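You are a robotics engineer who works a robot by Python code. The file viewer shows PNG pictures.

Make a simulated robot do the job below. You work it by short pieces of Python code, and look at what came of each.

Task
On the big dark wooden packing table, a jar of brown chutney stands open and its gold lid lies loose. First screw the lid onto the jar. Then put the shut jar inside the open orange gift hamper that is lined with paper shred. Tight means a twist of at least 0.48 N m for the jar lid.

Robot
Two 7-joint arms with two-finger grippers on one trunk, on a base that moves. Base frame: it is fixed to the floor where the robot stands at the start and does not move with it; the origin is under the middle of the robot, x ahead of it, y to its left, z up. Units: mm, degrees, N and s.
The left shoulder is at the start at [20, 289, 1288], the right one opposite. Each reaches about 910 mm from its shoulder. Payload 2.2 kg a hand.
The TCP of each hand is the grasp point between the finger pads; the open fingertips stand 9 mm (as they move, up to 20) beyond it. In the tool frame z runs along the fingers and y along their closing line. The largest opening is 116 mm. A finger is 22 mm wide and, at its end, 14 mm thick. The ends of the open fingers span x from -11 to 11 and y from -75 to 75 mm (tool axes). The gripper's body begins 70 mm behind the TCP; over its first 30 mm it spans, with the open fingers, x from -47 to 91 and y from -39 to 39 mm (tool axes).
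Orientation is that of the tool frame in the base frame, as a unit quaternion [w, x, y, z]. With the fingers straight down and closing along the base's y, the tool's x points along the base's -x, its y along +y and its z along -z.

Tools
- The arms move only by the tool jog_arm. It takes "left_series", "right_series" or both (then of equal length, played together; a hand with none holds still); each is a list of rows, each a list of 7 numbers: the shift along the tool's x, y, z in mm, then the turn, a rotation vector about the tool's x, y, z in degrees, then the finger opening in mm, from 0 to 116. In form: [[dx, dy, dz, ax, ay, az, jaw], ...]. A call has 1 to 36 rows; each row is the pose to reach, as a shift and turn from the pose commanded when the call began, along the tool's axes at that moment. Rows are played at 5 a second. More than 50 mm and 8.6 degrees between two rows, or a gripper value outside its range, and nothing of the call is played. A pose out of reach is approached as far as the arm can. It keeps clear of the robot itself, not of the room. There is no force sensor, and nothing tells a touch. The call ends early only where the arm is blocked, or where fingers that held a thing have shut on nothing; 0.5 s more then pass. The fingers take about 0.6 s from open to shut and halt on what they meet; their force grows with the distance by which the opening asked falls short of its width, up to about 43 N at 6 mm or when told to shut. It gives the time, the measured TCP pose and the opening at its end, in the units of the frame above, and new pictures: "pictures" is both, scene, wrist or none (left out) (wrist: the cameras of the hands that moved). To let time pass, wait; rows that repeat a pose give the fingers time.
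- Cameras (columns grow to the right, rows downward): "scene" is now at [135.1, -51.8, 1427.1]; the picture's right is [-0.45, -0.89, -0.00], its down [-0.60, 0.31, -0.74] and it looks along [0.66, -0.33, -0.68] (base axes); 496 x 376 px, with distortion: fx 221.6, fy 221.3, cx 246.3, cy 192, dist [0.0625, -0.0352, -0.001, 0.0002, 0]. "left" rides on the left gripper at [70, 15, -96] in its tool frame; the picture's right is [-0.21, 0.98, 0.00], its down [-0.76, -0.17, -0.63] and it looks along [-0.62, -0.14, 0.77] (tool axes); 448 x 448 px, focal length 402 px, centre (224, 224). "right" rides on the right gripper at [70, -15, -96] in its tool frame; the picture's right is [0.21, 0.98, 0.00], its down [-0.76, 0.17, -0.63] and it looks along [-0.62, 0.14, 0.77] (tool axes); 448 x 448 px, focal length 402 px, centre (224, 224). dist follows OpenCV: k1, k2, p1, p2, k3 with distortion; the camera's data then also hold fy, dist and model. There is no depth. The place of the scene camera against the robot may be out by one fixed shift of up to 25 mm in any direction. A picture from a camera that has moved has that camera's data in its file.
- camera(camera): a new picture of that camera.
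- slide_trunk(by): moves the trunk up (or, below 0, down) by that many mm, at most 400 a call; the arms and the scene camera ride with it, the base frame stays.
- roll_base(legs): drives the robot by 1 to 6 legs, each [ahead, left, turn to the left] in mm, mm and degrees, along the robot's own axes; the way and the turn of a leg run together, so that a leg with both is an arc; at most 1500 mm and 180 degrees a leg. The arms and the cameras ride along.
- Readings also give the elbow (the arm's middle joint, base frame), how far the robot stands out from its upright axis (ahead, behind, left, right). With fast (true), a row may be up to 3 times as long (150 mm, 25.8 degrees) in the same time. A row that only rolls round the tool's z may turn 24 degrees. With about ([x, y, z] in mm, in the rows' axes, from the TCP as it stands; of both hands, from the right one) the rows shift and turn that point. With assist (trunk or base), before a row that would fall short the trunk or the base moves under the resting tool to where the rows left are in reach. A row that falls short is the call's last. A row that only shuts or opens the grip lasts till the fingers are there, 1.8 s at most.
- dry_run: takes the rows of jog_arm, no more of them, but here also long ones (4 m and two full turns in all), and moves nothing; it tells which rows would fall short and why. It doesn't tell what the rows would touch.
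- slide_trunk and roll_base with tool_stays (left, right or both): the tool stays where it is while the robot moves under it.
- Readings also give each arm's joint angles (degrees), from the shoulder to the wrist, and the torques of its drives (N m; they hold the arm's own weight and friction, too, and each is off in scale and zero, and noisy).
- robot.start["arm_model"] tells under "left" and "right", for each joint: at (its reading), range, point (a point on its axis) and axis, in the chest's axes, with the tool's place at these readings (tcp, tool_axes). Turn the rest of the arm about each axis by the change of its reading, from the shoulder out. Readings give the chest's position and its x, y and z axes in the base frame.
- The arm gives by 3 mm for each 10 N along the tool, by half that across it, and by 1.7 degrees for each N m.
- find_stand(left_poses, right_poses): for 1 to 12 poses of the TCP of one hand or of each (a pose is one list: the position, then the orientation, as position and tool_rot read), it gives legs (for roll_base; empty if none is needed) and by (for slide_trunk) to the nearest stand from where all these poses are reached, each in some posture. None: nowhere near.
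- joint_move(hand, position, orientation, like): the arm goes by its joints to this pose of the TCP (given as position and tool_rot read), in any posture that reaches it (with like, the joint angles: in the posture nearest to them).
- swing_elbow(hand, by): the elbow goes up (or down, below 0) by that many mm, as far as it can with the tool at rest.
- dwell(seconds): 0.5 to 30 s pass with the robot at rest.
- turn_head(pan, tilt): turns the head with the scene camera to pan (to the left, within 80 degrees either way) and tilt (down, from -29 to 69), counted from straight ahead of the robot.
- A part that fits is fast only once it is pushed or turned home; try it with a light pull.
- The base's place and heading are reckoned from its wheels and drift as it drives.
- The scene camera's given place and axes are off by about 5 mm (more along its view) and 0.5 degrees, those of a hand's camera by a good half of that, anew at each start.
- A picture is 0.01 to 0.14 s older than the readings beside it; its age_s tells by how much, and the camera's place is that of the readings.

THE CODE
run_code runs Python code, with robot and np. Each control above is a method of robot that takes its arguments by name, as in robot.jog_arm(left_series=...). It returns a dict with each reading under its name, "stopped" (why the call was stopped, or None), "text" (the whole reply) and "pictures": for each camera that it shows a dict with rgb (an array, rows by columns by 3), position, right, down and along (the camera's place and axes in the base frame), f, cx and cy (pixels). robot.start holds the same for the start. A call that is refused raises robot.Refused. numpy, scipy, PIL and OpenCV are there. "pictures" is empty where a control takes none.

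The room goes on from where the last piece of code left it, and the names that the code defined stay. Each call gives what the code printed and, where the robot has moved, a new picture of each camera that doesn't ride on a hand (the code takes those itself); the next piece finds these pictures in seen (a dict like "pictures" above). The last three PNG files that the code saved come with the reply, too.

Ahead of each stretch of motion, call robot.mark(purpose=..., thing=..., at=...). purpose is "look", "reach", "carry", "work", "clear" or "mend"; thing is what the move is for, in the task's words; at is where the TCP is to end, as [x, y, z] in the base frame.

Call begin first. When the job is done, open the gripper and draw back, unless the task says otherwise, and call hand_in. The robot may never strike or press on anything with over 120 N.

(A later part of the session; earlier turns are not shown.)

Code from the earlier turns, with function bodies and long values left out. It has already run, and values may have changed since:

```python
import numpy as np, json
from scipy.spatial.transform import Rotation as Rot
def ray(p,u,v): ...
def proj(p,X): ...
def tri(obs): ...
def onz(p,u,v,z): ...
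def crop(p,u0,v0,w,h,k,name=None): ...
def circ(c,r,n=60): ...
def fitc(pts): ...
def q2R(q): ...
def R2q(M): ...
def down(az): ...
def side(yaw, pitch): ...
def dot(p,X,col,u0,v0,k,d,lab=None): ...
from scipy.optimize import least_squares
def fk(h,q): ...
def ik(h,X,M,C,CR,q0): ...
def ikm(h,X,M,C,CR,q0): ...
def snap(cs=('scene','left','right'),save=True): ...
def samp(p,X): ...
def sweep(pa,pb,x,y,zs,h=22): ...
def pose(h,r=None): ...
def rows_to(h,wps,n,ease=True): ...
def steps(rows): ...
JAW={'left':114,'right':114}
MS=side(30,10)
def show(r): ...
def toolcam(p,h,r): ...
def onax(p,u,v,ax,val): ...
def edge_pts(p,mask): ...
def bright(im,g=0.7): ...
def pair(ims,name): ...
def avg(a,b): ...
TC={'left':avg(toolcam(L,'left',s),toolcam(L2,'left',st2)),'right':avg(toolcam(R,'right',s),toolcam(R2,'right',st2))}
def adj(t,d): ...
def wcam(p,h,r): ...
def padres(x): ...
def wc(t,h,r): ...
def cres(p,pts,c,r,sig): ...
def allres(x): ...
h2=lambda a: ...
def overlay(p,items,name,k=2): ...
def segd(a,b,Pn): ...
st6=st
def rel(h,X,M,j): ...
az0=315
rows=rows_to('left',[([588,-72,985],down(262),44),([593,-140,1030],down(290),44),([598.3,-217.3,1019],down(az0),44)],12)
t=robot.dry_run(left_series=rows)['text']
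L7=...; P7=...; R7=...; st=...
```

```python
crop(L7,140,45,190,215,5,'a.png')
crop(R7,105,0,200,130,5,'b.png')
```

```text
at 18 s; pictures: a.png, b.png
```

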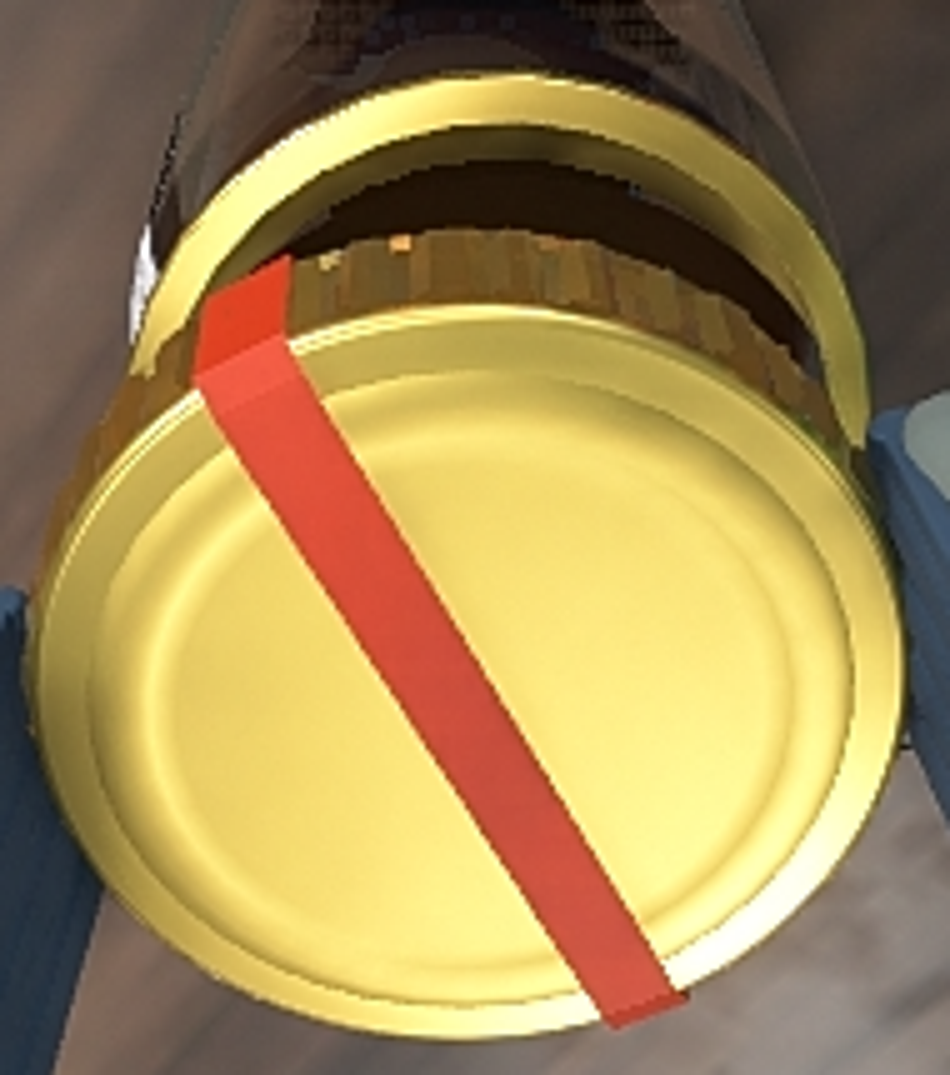

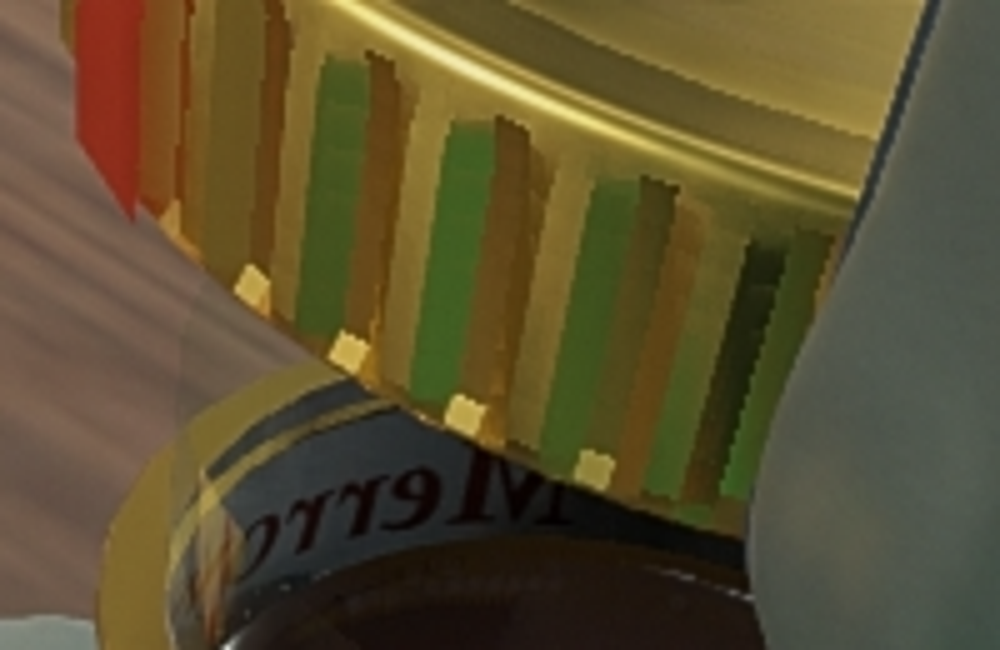

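```python
a5=lambda a,u0,v0:[(u0+u/5,v0+v/5) for u,v in a]
ringL=a5([(133,360),(165,272),(230,178),(350,102),(500,72),(620,87),(740,153),(825,255),(862,345),(869,410)],140,45)
topL=a5([(32,690),(75,530),(160,420),(350,322),(490,303),(650,330),(790,415),(880,535),(907,680),(850,860),(740,968),(470,1040),(220,978),(90,860)],140,45)
botL=a5([(100,420),(340,242),(480,229),(620,253),(750,312),(820,392)],140,45)
botR=a5([(140,212),(210,280),(300,343),(400,405),(520,462),(620,503),(740,537)],105,0)
ringR=h2([(248,245),(275,176),(340,141),(430,131),(550,159),(660,226),(721,335),(690,406),(560,445),(420,421),(310,356)])
X,M=pose('left');XR,MR=pose('right')
def rs(y):
    d,lc,jc=y[:3],y[3:6],y[6:9];rl,rj,hl=y[9:12]
    Rs=dict(R7);Rs['position']=R7['position']+d
    e=tri([(L7,140+290/5,45+255/5),(Rs,105+133/5,220/5)])[1][0]
    return np.r_[cres(L7,ringL,jc,rj,.3),cres(L7,topL,lc,rl-.3,.3),cres(L7,botL,lc-[0,0,hl],rl,.4),cres(Rs,botR,lc-[0,0,hl],rl,.3),cres(Rs,ringR,jc,rj,.3),d/3,(rl-28.5)/.3,(rj-28.8)/.3,(hl-11.6)/.5]
g=least_squares(rs,np.r_[0,0,0,X+M[:,2]*10.7,XR[:2],974,28.5,28.8,11.6]);y=g.x
print(y.round(1),np.abs(g.fun).max().round(1));print('lid in tool',(M.T@(y[3:6]-X)).round(1),'ring-lid',(y[6:9]-y[3:6]).round(1))
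cov=np.linalg.inv(g.jac.T@g.jac);A=np.zeros((3,12));A[:,6:9]=np.eye(3);A[:,3:6]=-np.eye(3);print(np.sqrt(np.diag(A@cov@A.T)).round(2))
Rs=dict(R7);Rs['position']=R7['position']+y[:3];print(tri([(L7,140+290/5,45+255/5),(Rs,105+133/5,220/5)]))
print('tool z',M[:,2], 'at pick',pose('left',st6)[1][:,2])
print('cam-implied', [np.degrees(Rot.from_matrix(np.c_[a['right'],a['down'],a['along']]@np.c_[b['right'],b['down'],b['along']].T).as_rotvec()).round(2) for a,b in[(P7['left'],wc(TC['left'],'left',st))]])
```

```text
[-1.2000e+00 -4.0000e-01 -2.3000e+00  5.9650e+02 -2.1540e+02  1.0075e+03
  5.9540e+02 -2.1860e+02  9.7340e+02  2.8600e+01  2.8600e+01  1.1500e+01] 1.5
lid in tool [-1.5 -0.  11.4] ring-lid [ -1.1  -3.2 -34.1]
[0.17 0.22 0.42]
(array([ 605.3, -201.4,  970.9]), [22.5, 22.5])
tool z [ 0.00245756 -0.00969227 -0.99995001] at pick [-0.00623663  0.00540347 -0.99996595]
cam-implied [array([ 0.2 ,  0.01, -0.06])]
at 18 s; pictures: none, as the robot has not moved
```

```python
def wrow(h,d,j,rv=(0,0,0)):
    M=pose(h)[1];return [float(v) for v in np.r_[M.T@np.array(d,float),M.T@np.array(rv,float),j]]
rv=(0.4,0.1,0)
rows=[wrow('left',[-.9,-2.7,-4],44,rv),wrow('left',[-1.1,-3.3,-8],44,rv),wrow('left',[-1.1,-3.3,-12],44,rv),wrow('left',[-1.1,-3.3,-16],44,rv),wrow('left',[-1.1,-3.3,-19],44,rv)]
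robot.mark(purpose="carry",thing="gold lid",at=[596.4,-219.7,1000])
st=robot.jog_arm(left_series=rows);show(st)
P8=snap(('left','right'));st8=st
```

```text
stopped None t 19.3
left [595.5, -219.8, 1002.2] [0.001, 0.923, -0.384, -0.001] 53.7 
  q [134.4, -9.4, 4.3, 114.0, 10.1, -19.9, 148.2] tq [16.72, 2.35, -0.76, -4.16, 0.01, 0.03, 0.02] el [455.6, -179.8, 1519.4]
right [598.5, -217.1, 945.5] [-0.167, 0.739, 0.197, 0.623] 54.1 
  q [81.9, -18.8, 43.5, 85.7, -15.8, 66.9, 134.0] tq [12.33, -1.15, 4.99, 0.32, -0.91, 0.91, -0.04] el [418.3, -561.7, 1219.2]
[115.1, -332.9, 1288.5] [106.4, -330.6, -13.3]
at 19 s; pictures: scene, left.png, right.png
```

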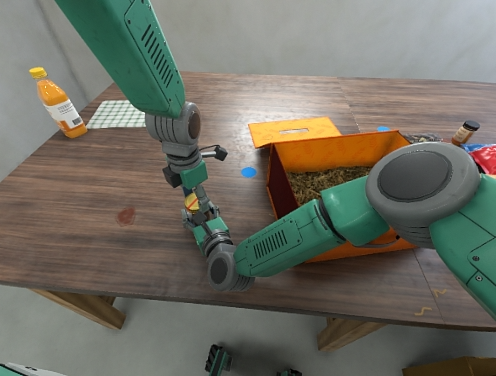

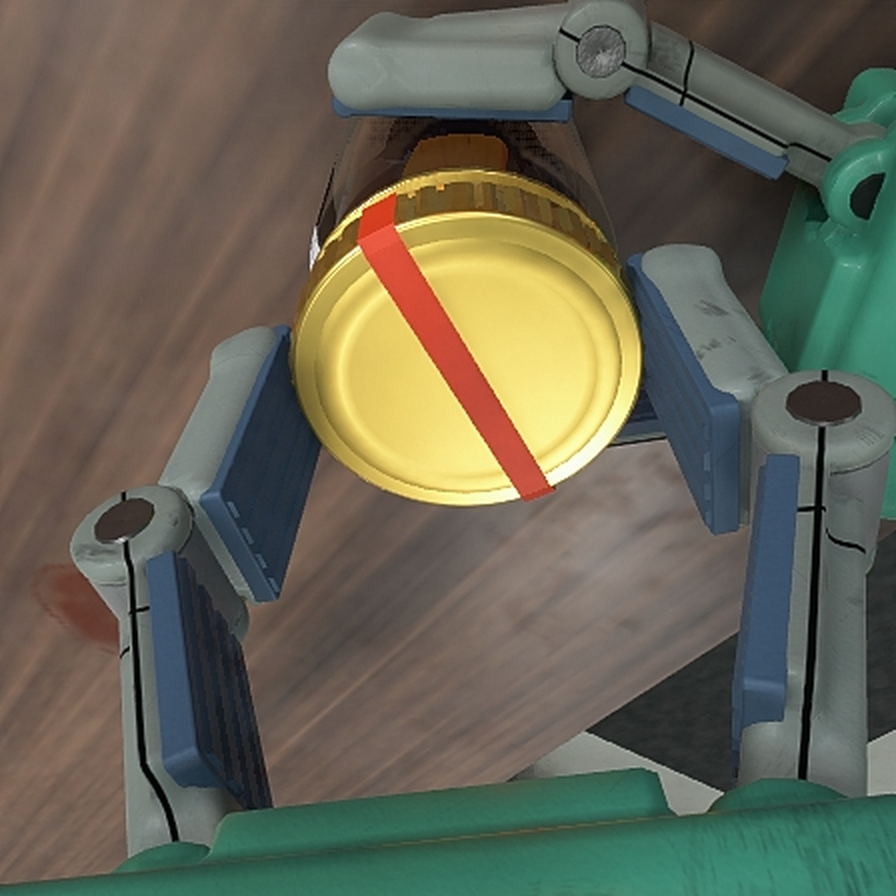

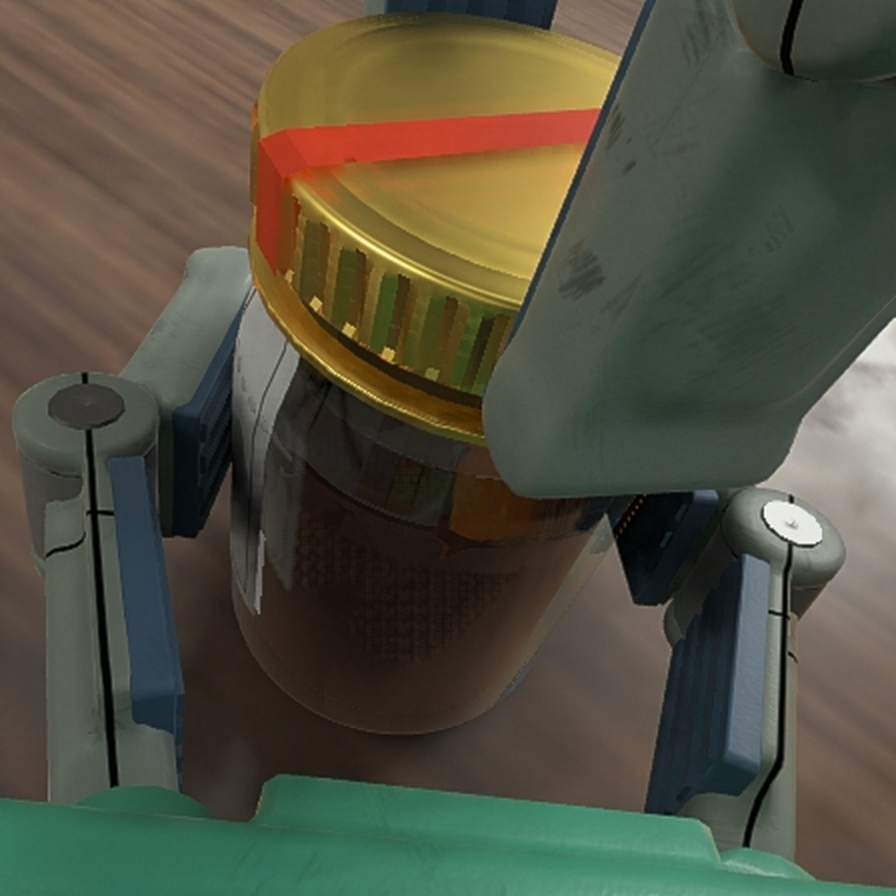

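```python
robot.mark(purpose="work",thing="screw the gold lid onto the jar",at=[596,-220,998])
angs=[6]+list(range(18,199,15))
rows=[[0,0,1.2+2.0*a/198,0,0,a,44] for a in angs]
st=robot.jog_arm(left_series=rows,about=[-1.2,0,0]);show(st)
P9=snap();st9=st
def az(h='left',r=None):
    M=pose(h,r)[1];return round(float(np.degrees(np.arctan2(M[1,0],M[0,0]))),2)
print(az(r=st8),az())
```

```text
stopped stopped in row 14 (left hand): the held thing left the tool; the commanded pose is now the measured one t 23.1
left [595.3, -232.4, 1003.3] [0.013, 0.51, 0.86, -0.022] 42.6 
  q [125.4, 20.6, 29.5, 113.7, -65.7, -36.3, 14.7] tq [17.93, -0.46, 2.29, -2.34, -0.31, -1.27, -0.08] el [511.9, -12.8, 1465.3]
right [596.4, -201.9, 944.7] [-0.147, 0.74, 0.206, 0.623] 54.1 
  q [81.6, -21.3, 43.9, 84.0, -12.5, 67.4, 130.6] tq [12.32, 0.66, 4.42, -0.9, -0.69, 2.1, 0.24] el [413.5, -541.4, 1219.9]
[115.6, -331.7, 1286.7] [106.3, -330.5, -13.3]
-45.18 118.69
at 23 s; pictures: scene, scene.png, left.png, right.png
```

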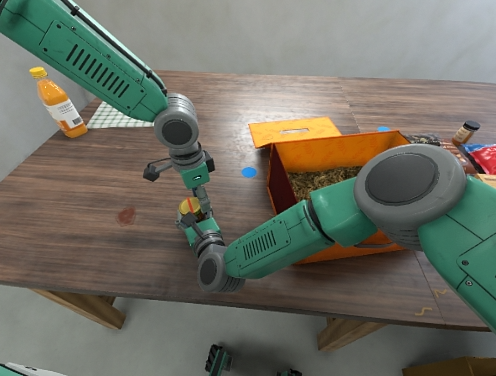

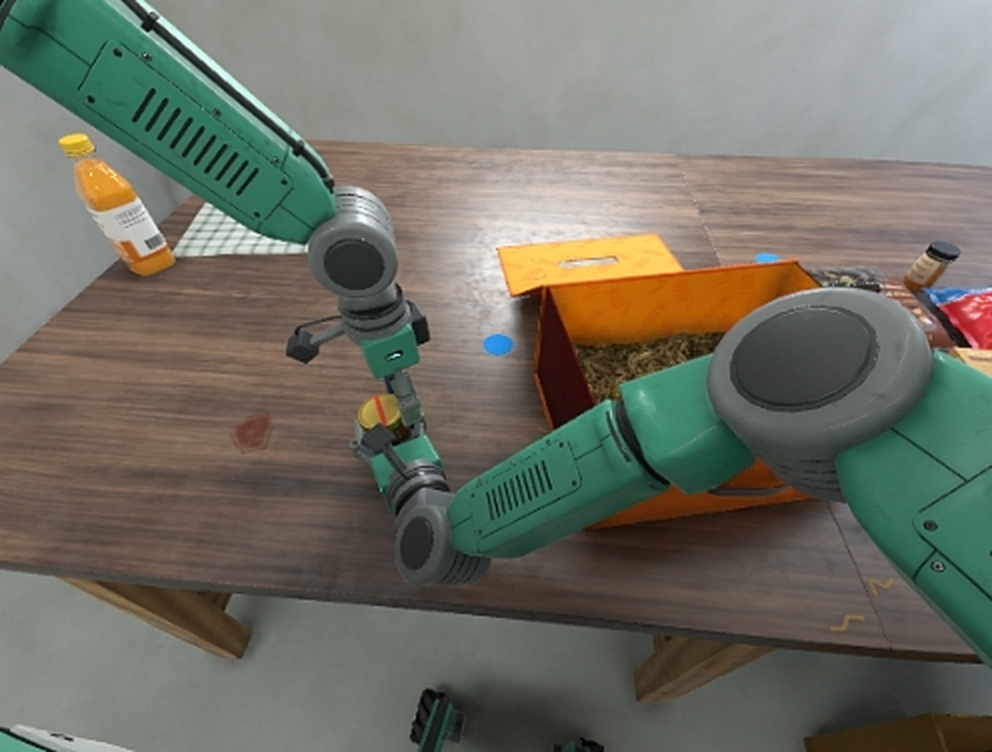

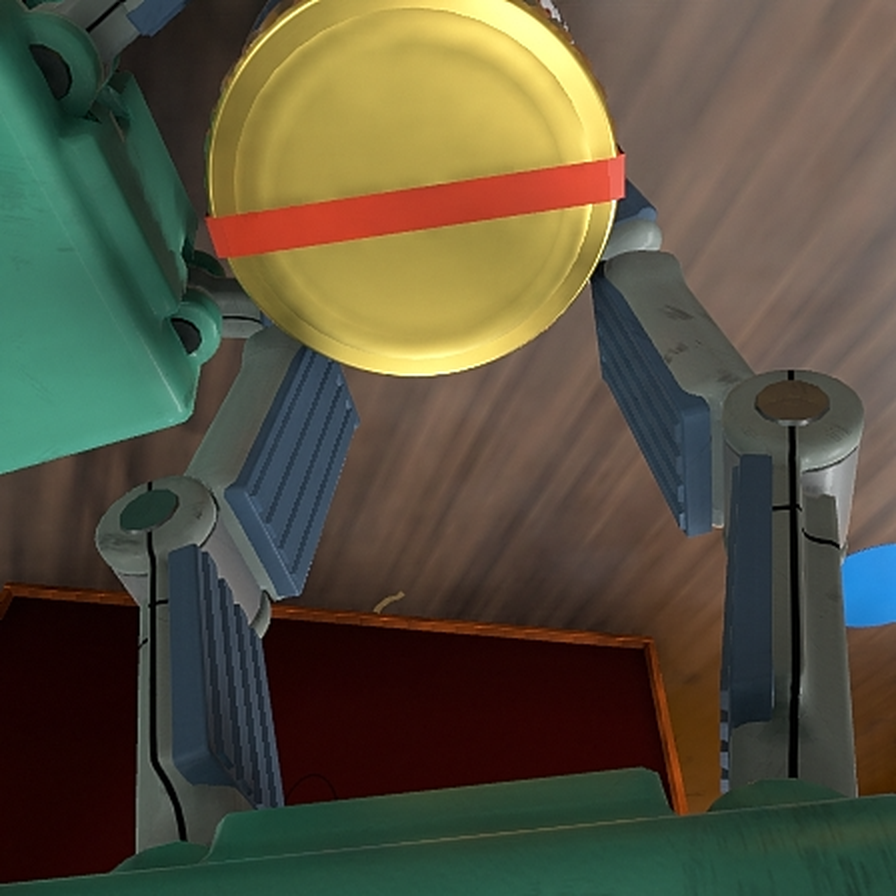

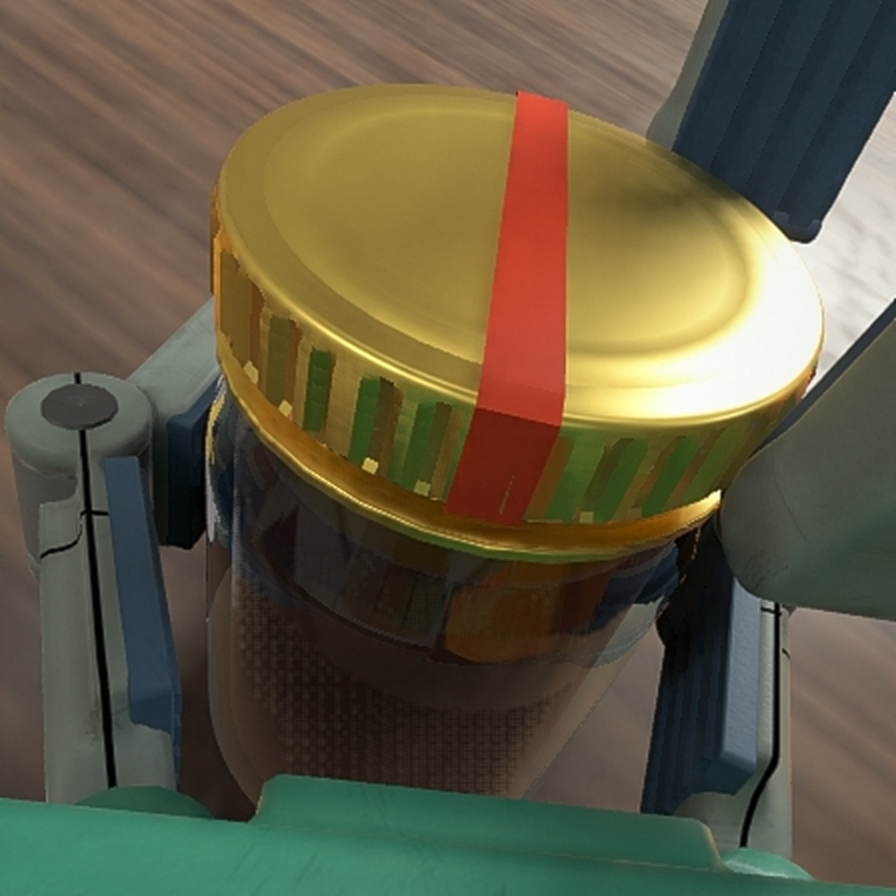

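```python
R8,L8=wcam(P8['right'],'right',st8),wcam(P8['left'],'left',st8)
R9,L9=wcam(P9['right'],'right',st9),wcam(P9['left'],'left',st9)
bright(crop(R8,100,0,240,320,4)).save('a.png')
bright(crop(R9,90,30,330,320,3)).save('b.png')
pair([crop(P7['scene'],140,120,100,140,6),crop(P9['scene'],135,120,100,140,6)],'c.png')
print(st['text'])
```

```text
t: 23.1
left_position: [595.3, -232.4, 1003.3]
left_tool_rot: [0.013, 0.51, 0.86, -0.022]
left_grip_width: 42.6
left_joint angles: [125.4, 20.6, 29.5, 113.7, -65.7, -36.3, 14.7]
left_joint torques: [17.93, -0.46, 2.29, -2.34, -0.31, -1.27, -0.08]
left_elbow: [511.9, -12.8, 1465.3]
right_position: [596.4, -201.9, 944.7]
right_tool_rot: [-0.147, 0.74, 0.206, 0.623]
right_grip_width: 54.1
right_joint angles: [81.6, -21.3, 43.9, 84.0, -12.5, 67.4, 130.6]
right_joint torques: [12.32, 0.66, 4.42, -0.9, -0.69, 2.1, 0.24]
right_elbow: [413.5, -541.4, 1219.9]
left joints allow a turn about the tool's z of: [190.0, -240.0]
trunk travel left (down, up): [-432.0, 58.0]
robot x, y, heading: [106.3, -330.5, -13.3]
stands out: [504.0, 292.0, 481.0, 360.0]
chest position: [115.6, -331.7, 1286.7]
chest axes: [[0.9731, -0.2303, -0.0046], [0.2303, 0.9731, -0.0026], [0.0051, 0.0015, 1.0]]
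head pan, tilt: [14.0, 48.1]
stopped in row 14 (left hand): the held thing left the tool; the commanded pose is now the measured one
at 23 s; pictures: a.png, b.png, c.png
```

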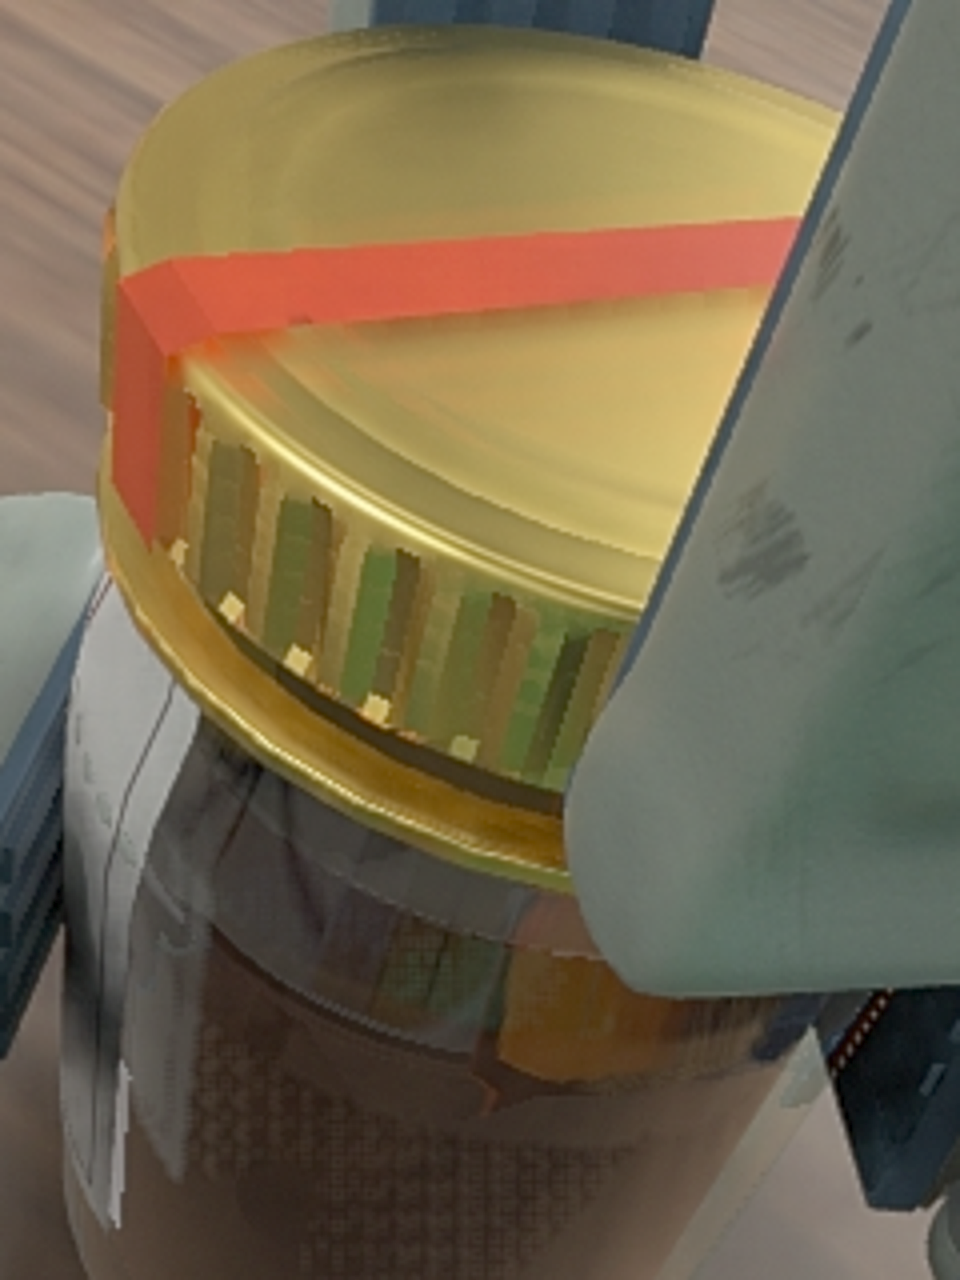

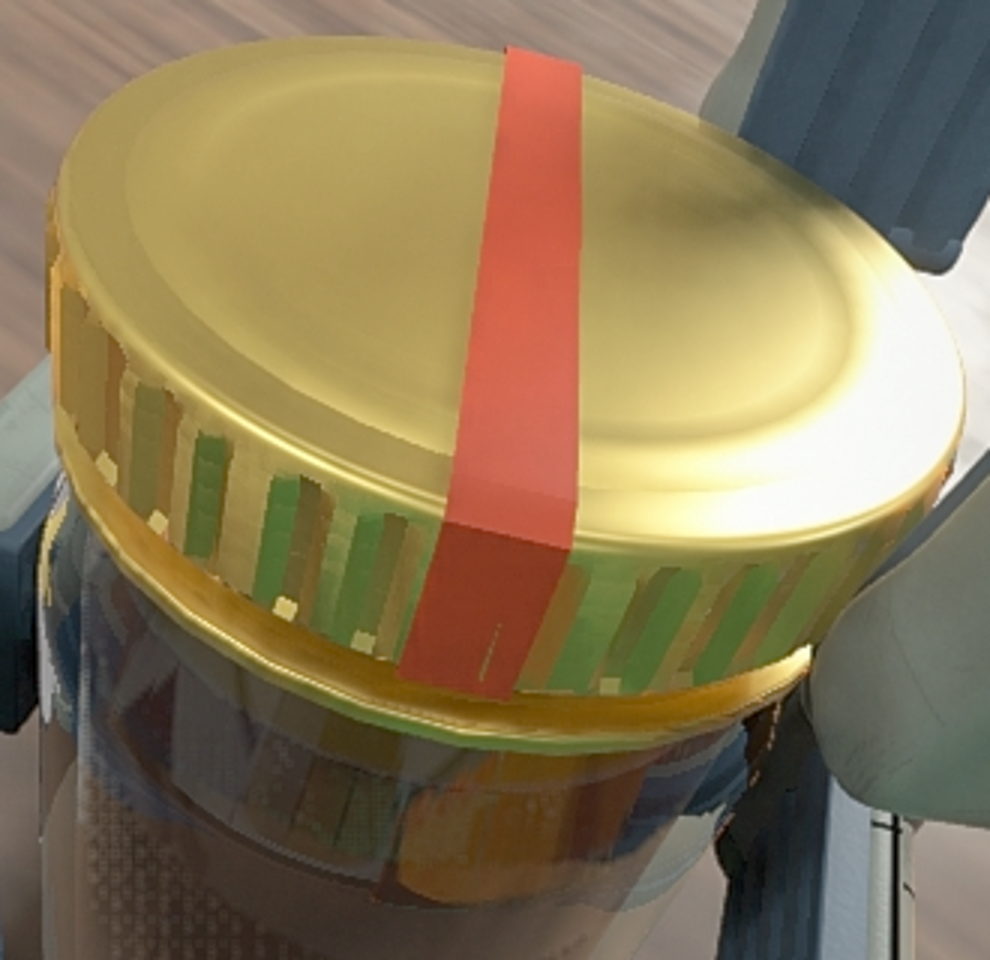

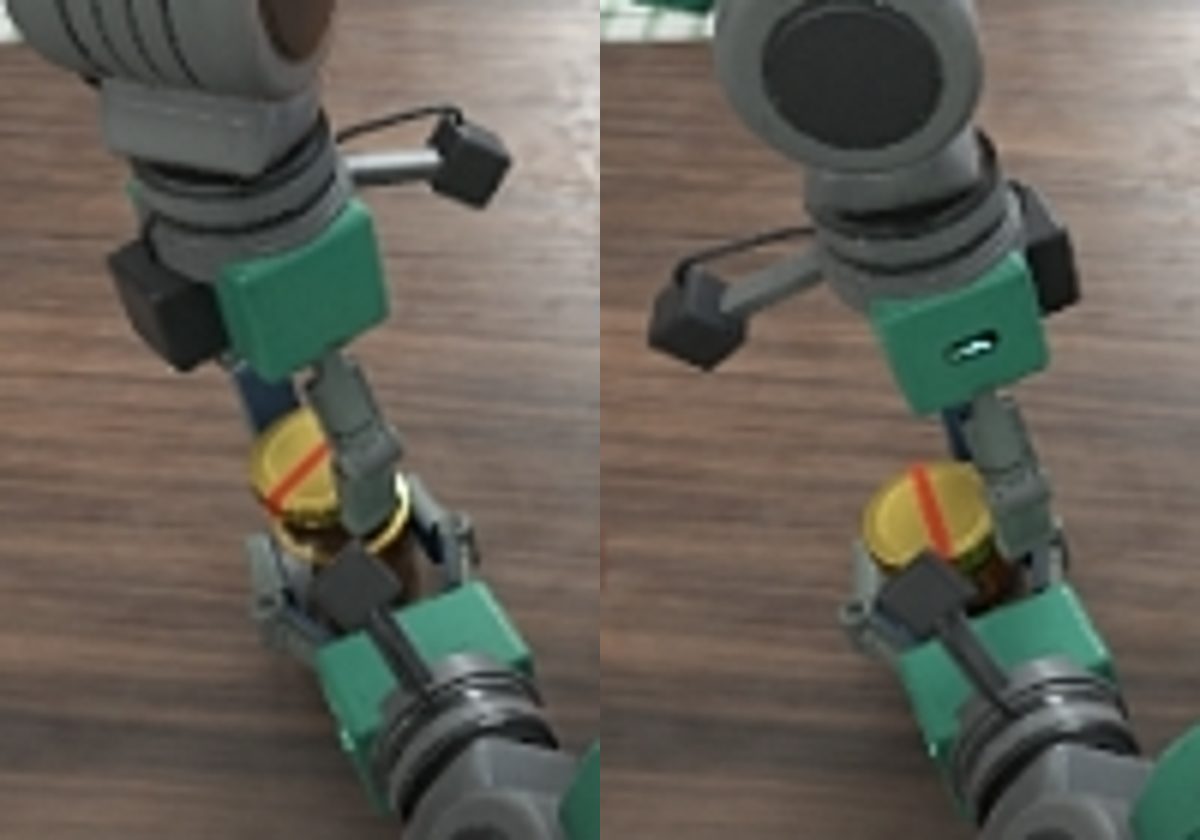

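```python
def onpl(p,u,v,c,n):
    o,d=ray(p,u,v);return o+d*((c-o)@n)/(d@n)
def cres3(p,pts,c,n,r,sig): return [(np.linalg.norm(onpl(p,u,v,c,n)-c)-r)/sig for u,v in pts]
ak=lambda a,u0,v0,k:[(u0+u/k,v0+v/k) for u,v in a]
top8=ak([(117,210),(165,112),(280,43),(420,24),(560,34),(700,64),(835,113)],100,0,4)
hi8=ak([(230,415),(330,488),(450,550),(600,598)],100,0,4)
bot8=ak([(178,570),(235,628),(305,683),(385,728),(470,764),(560,790)],100,0,4)
ring8=ak([(97,500),(130,620),(200,707),(300,783),(430,850),(570,892)],100,0,4)
top9=ak([(57,200),(95,110),(200,52),(340,35),(480,50),(640,91),(780,162),(900,252),(965,390)],90,30,3)
hi9=ak([(130,342),(230,420),(340,477),(620,542),(750,540),(880,510)],90,30,3)
bot9=ak([(60,408),(110,487),(165,543),(285,624),(365,660),(560,693),(640,693),(720,680),(800,648)],90,30,3)
ring9=ak([(57,455),(100,540),(200,638),(330,708),(480,750),(600,752),(700,735),(770,703)],90,30,3)
def fitlid(p,top,hi,bot,ring,c0):
    def f(y):
        n=np.r_[y[3:5],1];n/=np.linalg.norm(n);c=y[:3]
        return np.r_[cres3(p,top,c-n*.3,n,28.0,.3),cres3(p,hi,c-n*.3,n,27.6,.3),cres3(p,bot,c-n*11.5,n,28.5,.3),cres3(p,ring,c-n*y[5],n,28.6,.3),y[3:5]/.1]
    g=least_squares(f,np.r_[c0,0,0,16]);return g.x,np.abs(g.fun).max()
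np.set_printoptions(suppress=True)
y8,e8=fitlid(R8,top8,hi8,bot8,ring8,[597,-218,991]);y9,e9=fitlid(R9,top9,hi9,bot9,ring9,[585,-209,990])
print(y8.round(3),e8);print(y9.round(3),e9)
for y,r in((y8,st8),(y9,st9)):
    XR,MR=pose('right',r);n=np.r_[y[3:5],1];print('jar axis at grip height in right tool',(MR.T@(y[:3]-n*46-XR)).round(1),(MR.T@n).round(3))
def ang(p,a,b,z):
    d=onz(p,*a,z)-onz(p,*b,z);return np.degrees(np.arctan2(d[1],d[0])).round(1)
print('stripe',ang(R8,(100+175/4,258/4),(100+800/4,217/4),y8[2]),ang(R9,(90+582/3,30+65/3),(90+578/3,30+490/3),y9[2]))
topL9=h2([(209,170),(232,78),(290,5),(550,22),(600,95),(618,160),(590,275),(520,348),(410,377),(300,342),(235,268)])
print('left cam',[(z,fitc([onz(L9,u,v,z) for u,v in topL9])) for z in(987,989,991,993)])
```

```text
[ 599.146 -216.237  990.464   -0.04    -0.005   18.487] 1.1694390996096498
[ 581.994 -207.266  990.858    0.033    0.094   15.996] 2.0843607290030994
jar axis at grip height in right tool [-0.6  0.3  2.8] [ 0.979 -0.017 -0.206]
jar axis at grip height in right tool [ -3.2   0.7 -18.3] [ 0.999 -0.027 -0.108]
stripe 151.0 25.5
left cam [(987, (array([ 580.3, -210.8]), 29.6)), (989, (array([ 580.2, -209.8]), 29.1)), (991, (array([ 580. , -208.8]), 28.5)), (993, (array([ 579.9, -207.9]), 28.0))]
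at 23 s; pictures: none, as the robot has not moved
```

```python
robot.mark(purpose="mend",thing="chutney jar: let it stand upright to grip anew",at=[578,-214,1000])
z=[0,0,0,0,0,0]
st=robot.jog_arm(left_series=[z+[58],z+[72],z+[86],z+[90],z+[90],z+[90]],right_series=[z+[46],z+[46],z+[52],z+[58],z+[66],z+[78]]);JAW.update(left=90,right=78);show(st)
P10=snap();st10=st
```

```text
stopped None t 25.8
left [595.1, -231.1, 1003.2] [0.012, 0.513, 0.858, -0.018] 88.5 
  q [125.6, 20.3, 29.2, 113.9, -66.0, -36.5, 14.5] tq [18.18, -0.72, 5.07, -3.58, 0.08, -0.04, 0.07] el [511.3, -16.9, 1470.4]
right [597.0, -202.8, 944.2] [-0.149, 0.741, 0.206, 0.622] 76.2 
  q [81.7, -21.0, 43.9, 84.2, -12.8, 67.2, 130.8] tq [11.92, -1.68, 4.87, -0.73, -1.4, 1.37, -0.13] el [411.3, -545.0, 1220.5]
[115.2, -331.8, 1286.8] [106.4, -330.6, -13.3]
at 26 s; pictures: scene, scene.png, left.png, right.png
```

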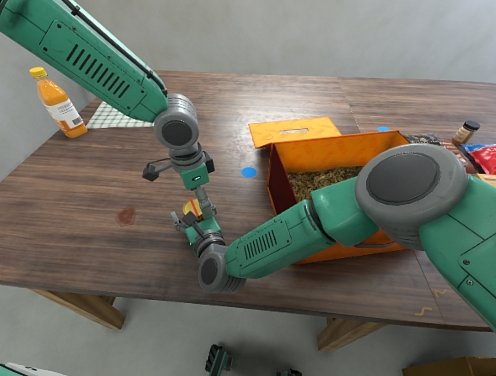

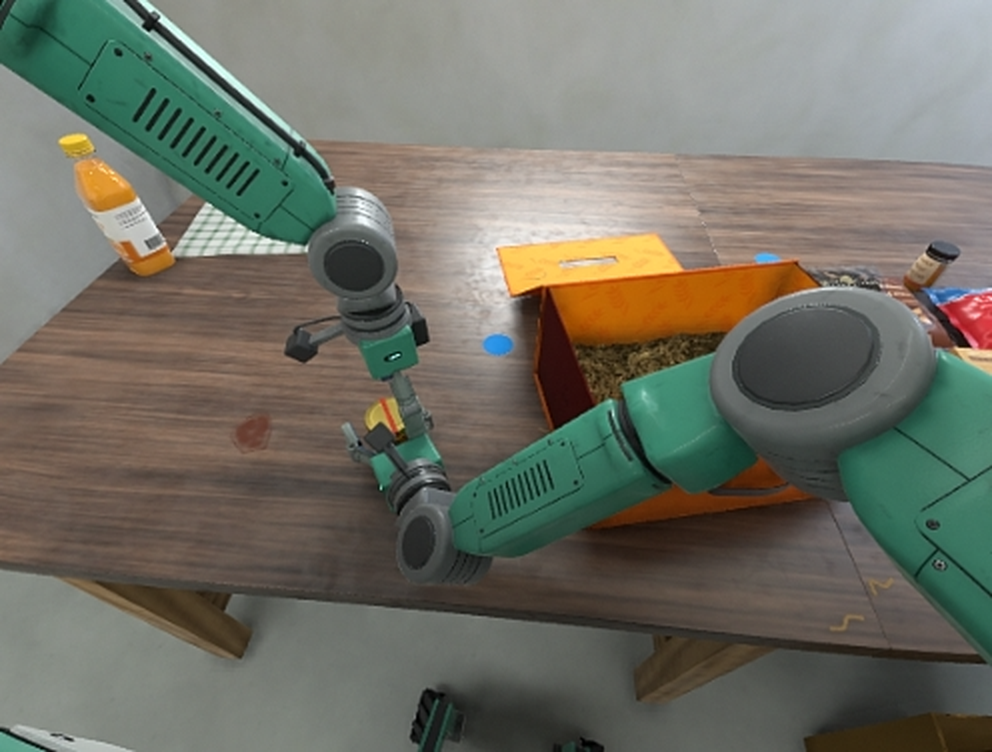

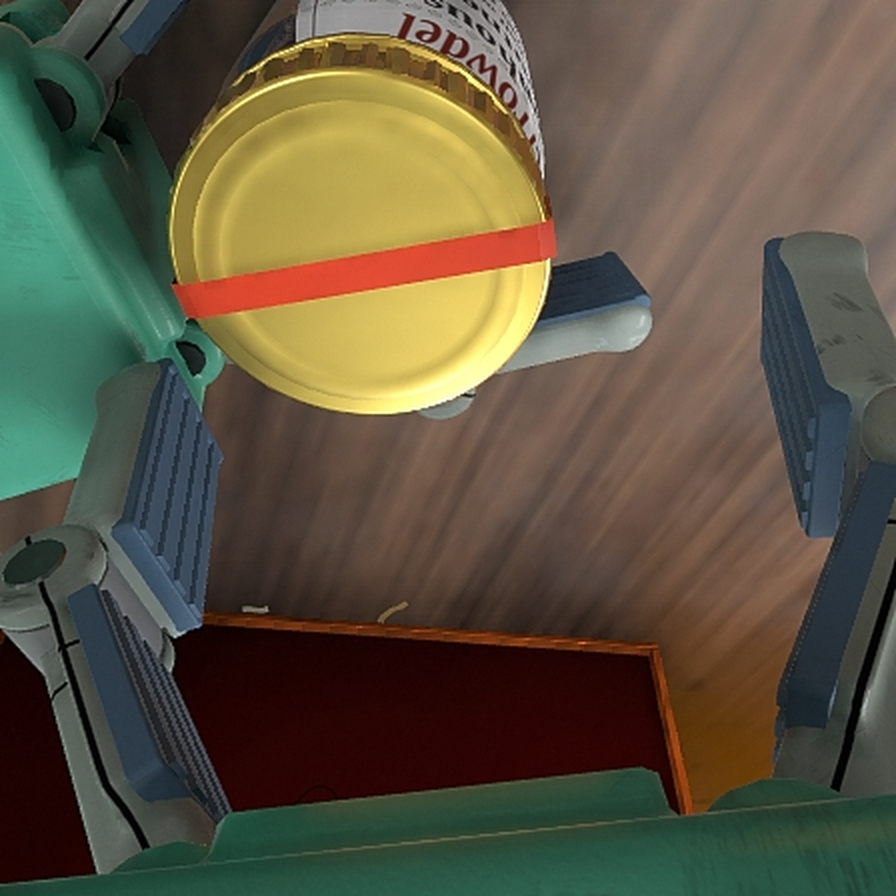

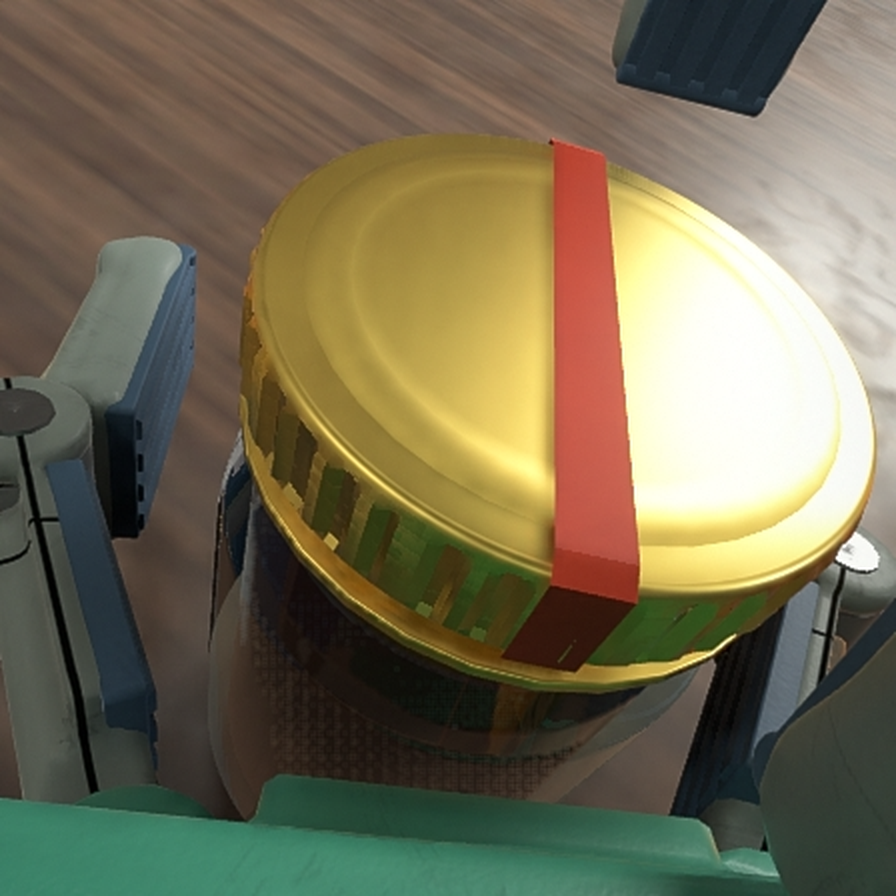

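```python
R10,L10=wcam(P10['right'],'right',st10),wcam(P10['left'],'left',st10)
top10=h2([(255,262),(290,192),(360,147),(450,133),(540,143),(660,188),(770,270),(850,370),(875,460)])
hi10=h2([(300,400),(370,470),(450,525),(530,562),(680,590),(760,582),(830,540)])
bot10=h2([(250,432),(290,503),(330,552),(422,618),(478,643),(600,668),(670,661),(730,637)])
ring10=h2([(243,450),(275,530),(340,602),(420,654),(500,682),(580,692),(650,686),(715,657)])
y10,e=fitlid(R10,top10,hi10,bot10,ring10,[575,-215,989]);print(y10.round(3),e)
topL10=h2([(171,240),(200,150),(270,88),(355,68),(450,91),(520,155),(551,262),(525,340),(460,394),(370,414),(270,390),(205,335)])
g=least_squares(lambda y:cres(L10,topL10,y,28.3,.3),[575,-217,989]);print(g.x.round(1),g.fun.round(1));lidc=g.x
XR,MR=pose('right');print(MR.T@(y10[:3]-[0,0,45]-XR))
bright(crop(L10,75,0,215,130,5)).save('a.png')
```

```text
[ 576.452 -217.809  988.319    0.009   -0.016   15.784] 2.2670450614516824
[ 575.3 -219.8  988.8] [-0.3 -2.6 -1.1  0.8  1.9  0.7 -0.5 -0.6 -1.3 -0.5  1.7  1.5]
[ -5.57968305   2.96306381 -24.66547803]
at 26 s; pictures: a.png
```

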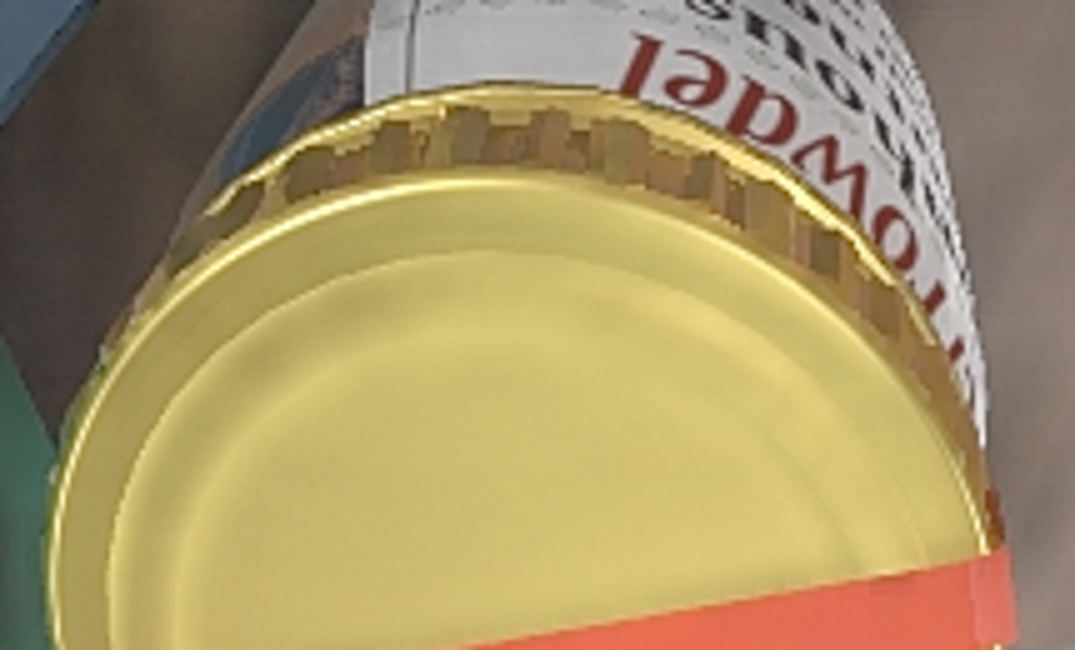

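```python
lr=rows_to('left',[([575.3,-219.8,998],down(120),76)],5)
rr=rows_to('right',[([576.5,-217.8,943],MS,74)],5)
t=robot.dry_run(left_series=lr,right_series=rr)['text'];print(t)
robot.mark(purpose="mend",thing="grip the chutney jar and its gold lid anew",at=[575,-220,998])
st=robot.jog_arm(left_series=lr,right_series=rr);JAW.update(left=76,right=74);show(st)
P11=snap();st11=st
L11,R11=wcam(P11['left'],'left',st),wcam(P11['right'],'right',st)
X,M=pose('left');XR,MR=pose('right')
overlay(L11,[(circ([X[0],X[1],988.6],28.3),'red')],'left.png')
overlay(R11,[(circ([XR[0],XR[1],988],28),'red'),(circ([XR[0],XR[1],898],30),'cyan')],'right.png')
```

```text
every row is in reach
stopped None t 27.4
left [574.8, -220.2, 998.8] [-0.003, 0.499, 0.866, 0.0] 74.9 
  q [127.1, 18.1, 26.9, 117.3, -67.5, -35.2, 20.0] tq [17.55, -0.23, 4.52, -3.34, 0.18, -0.22, -0.02] el [505.5, -28.4, 1476.8]
right [577.2, -216.3, 944.0] [-0.164, 0.74, 0.196, 0.622] 73.1 
  q [75.9, -13.6, 50.3, 89.4, -20.0, 68.2, 124.2] tq [11.75, -1.77, 5.45, 1.2, -1.62, 1.05, 0.05] el [410.5, -591.7, 1182.9]
[115.3, -331.0, 1287.4] [106.4, -330.6, -13.3]
at 27 s; pictures: scene, scene.png, left.png, right.png
```

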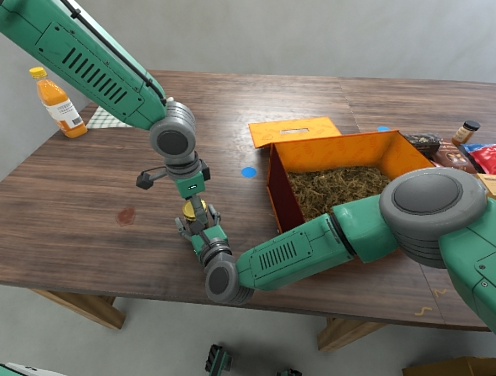

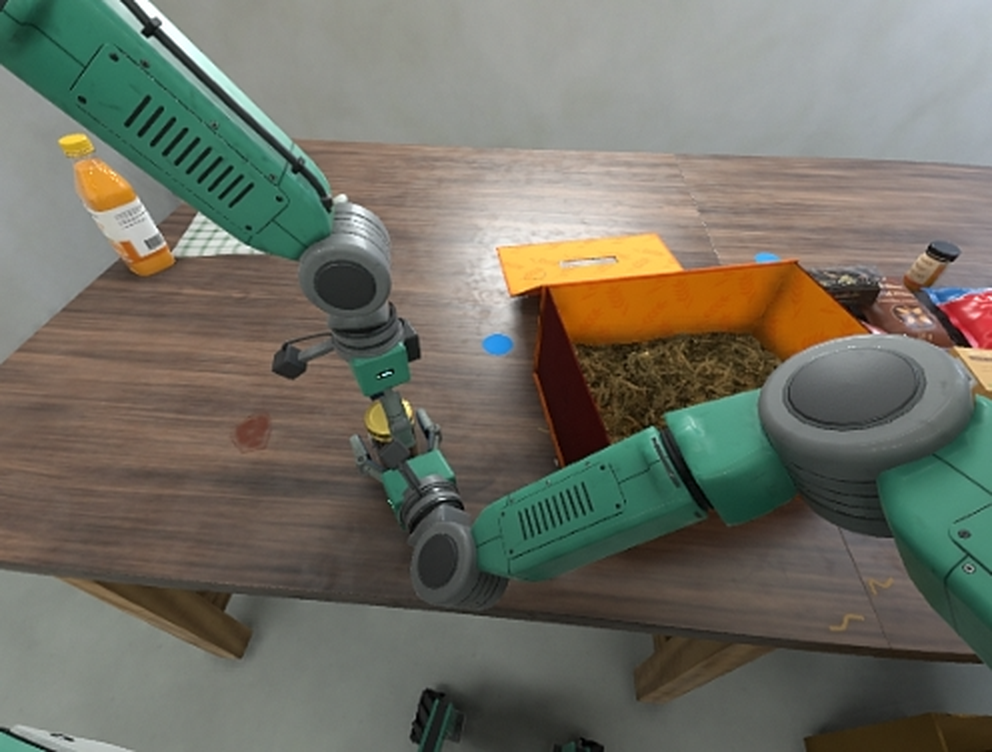

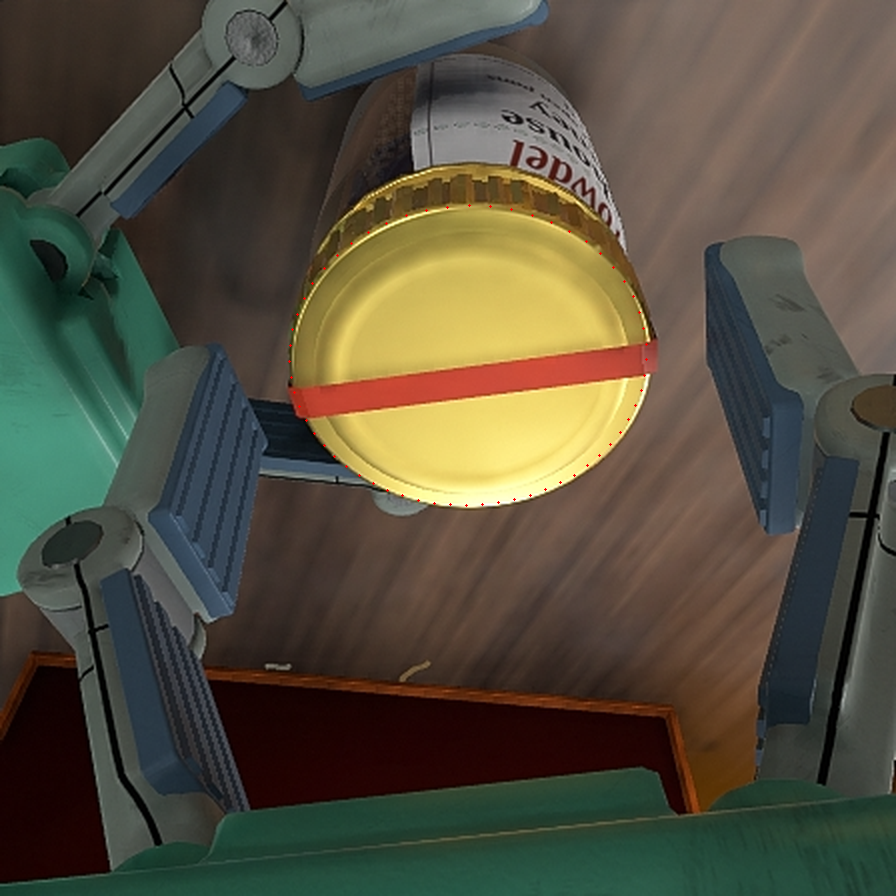

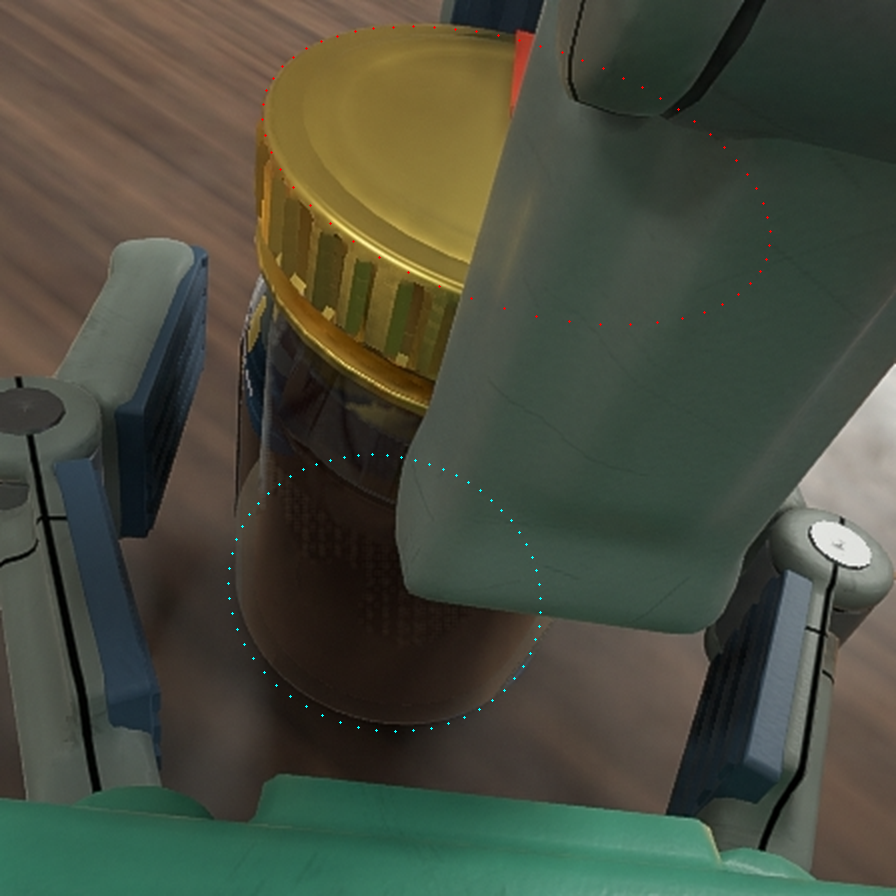

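```python
st=robot.jog_arm(left_series=[z+[44]],right_series=[z+[46]]);JAW.update(left=44,right=46);show(st)
P12=snap(('left','right'),False);st12=st
robot.mark(purpose="work",thing="tighten the gold lid on the jar",at=[575,-220,998])
st=robot.jog_arm(left_series=[[0,0,0,0,0,a,44] for a in (1,2,3)]);show(st)
P13=snap(('left','right'));st13=st
print(az(r=st12),az())
print(robot.camera(camera='left')['text'])
```

```text
stopped None t 28.2
left [575.2, -220.1, 998.7] [0.002, 0.499, 0.866, 0.002] 53.6 
  q [127.5, 17.9, 26.5, 117.8, -68.1, -34.6, 20.7] tq [16.82, -0.31, 4.96, -3.38, 0.26, -0.01, 0.06] el [504.6, -26.9, 1478.1]
right [577.4, -216.5, 944.3] [-0.164, 0.741, 0.196, 0.621] 54.0 
  q [76.0, -13.5, 50.3, 89.4, -19.9, 68.1, 124.2] tq [12.26, -1.32, 5.15, 1.42, -1.6, 1.1, -0.05] el [411.4, -586.2, 1185.0]
[115.3, -330.9, 1287.4] [106.4, -330.6, -13.3]
stopped None t 29.1
left [574.8, -218.9, 999.5] [0.0, 0.512, 0.859, 0.002] 53.6 
  q [127.1, 18.2, 26.9, 117.4, -67.9, -35.2, 18.7] tq [17.14, -1.07, 5.55, -3.88, -0.66, 0.1, -0.54] el [508.4, -28.3, 1476.4]
right [578.2, -217.8, 944.6] [-0.157, 0.743, 0.187, 0.623] 53.6 
  q [75.6, -13.8, 50.6, 89.2, -19.0, 69.2, 123.8] tq [11.95, -2.76, 5.83, 2.61, -1.93, 0.05, -0.39] el [409.8, -591.0, 1184.3]
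[115.0, -330.6, 1287.4] [106.4, -330.6, -13.3]
120.1 118.41
taken
at 29 s; pictures: scene, left.png, right.png
```

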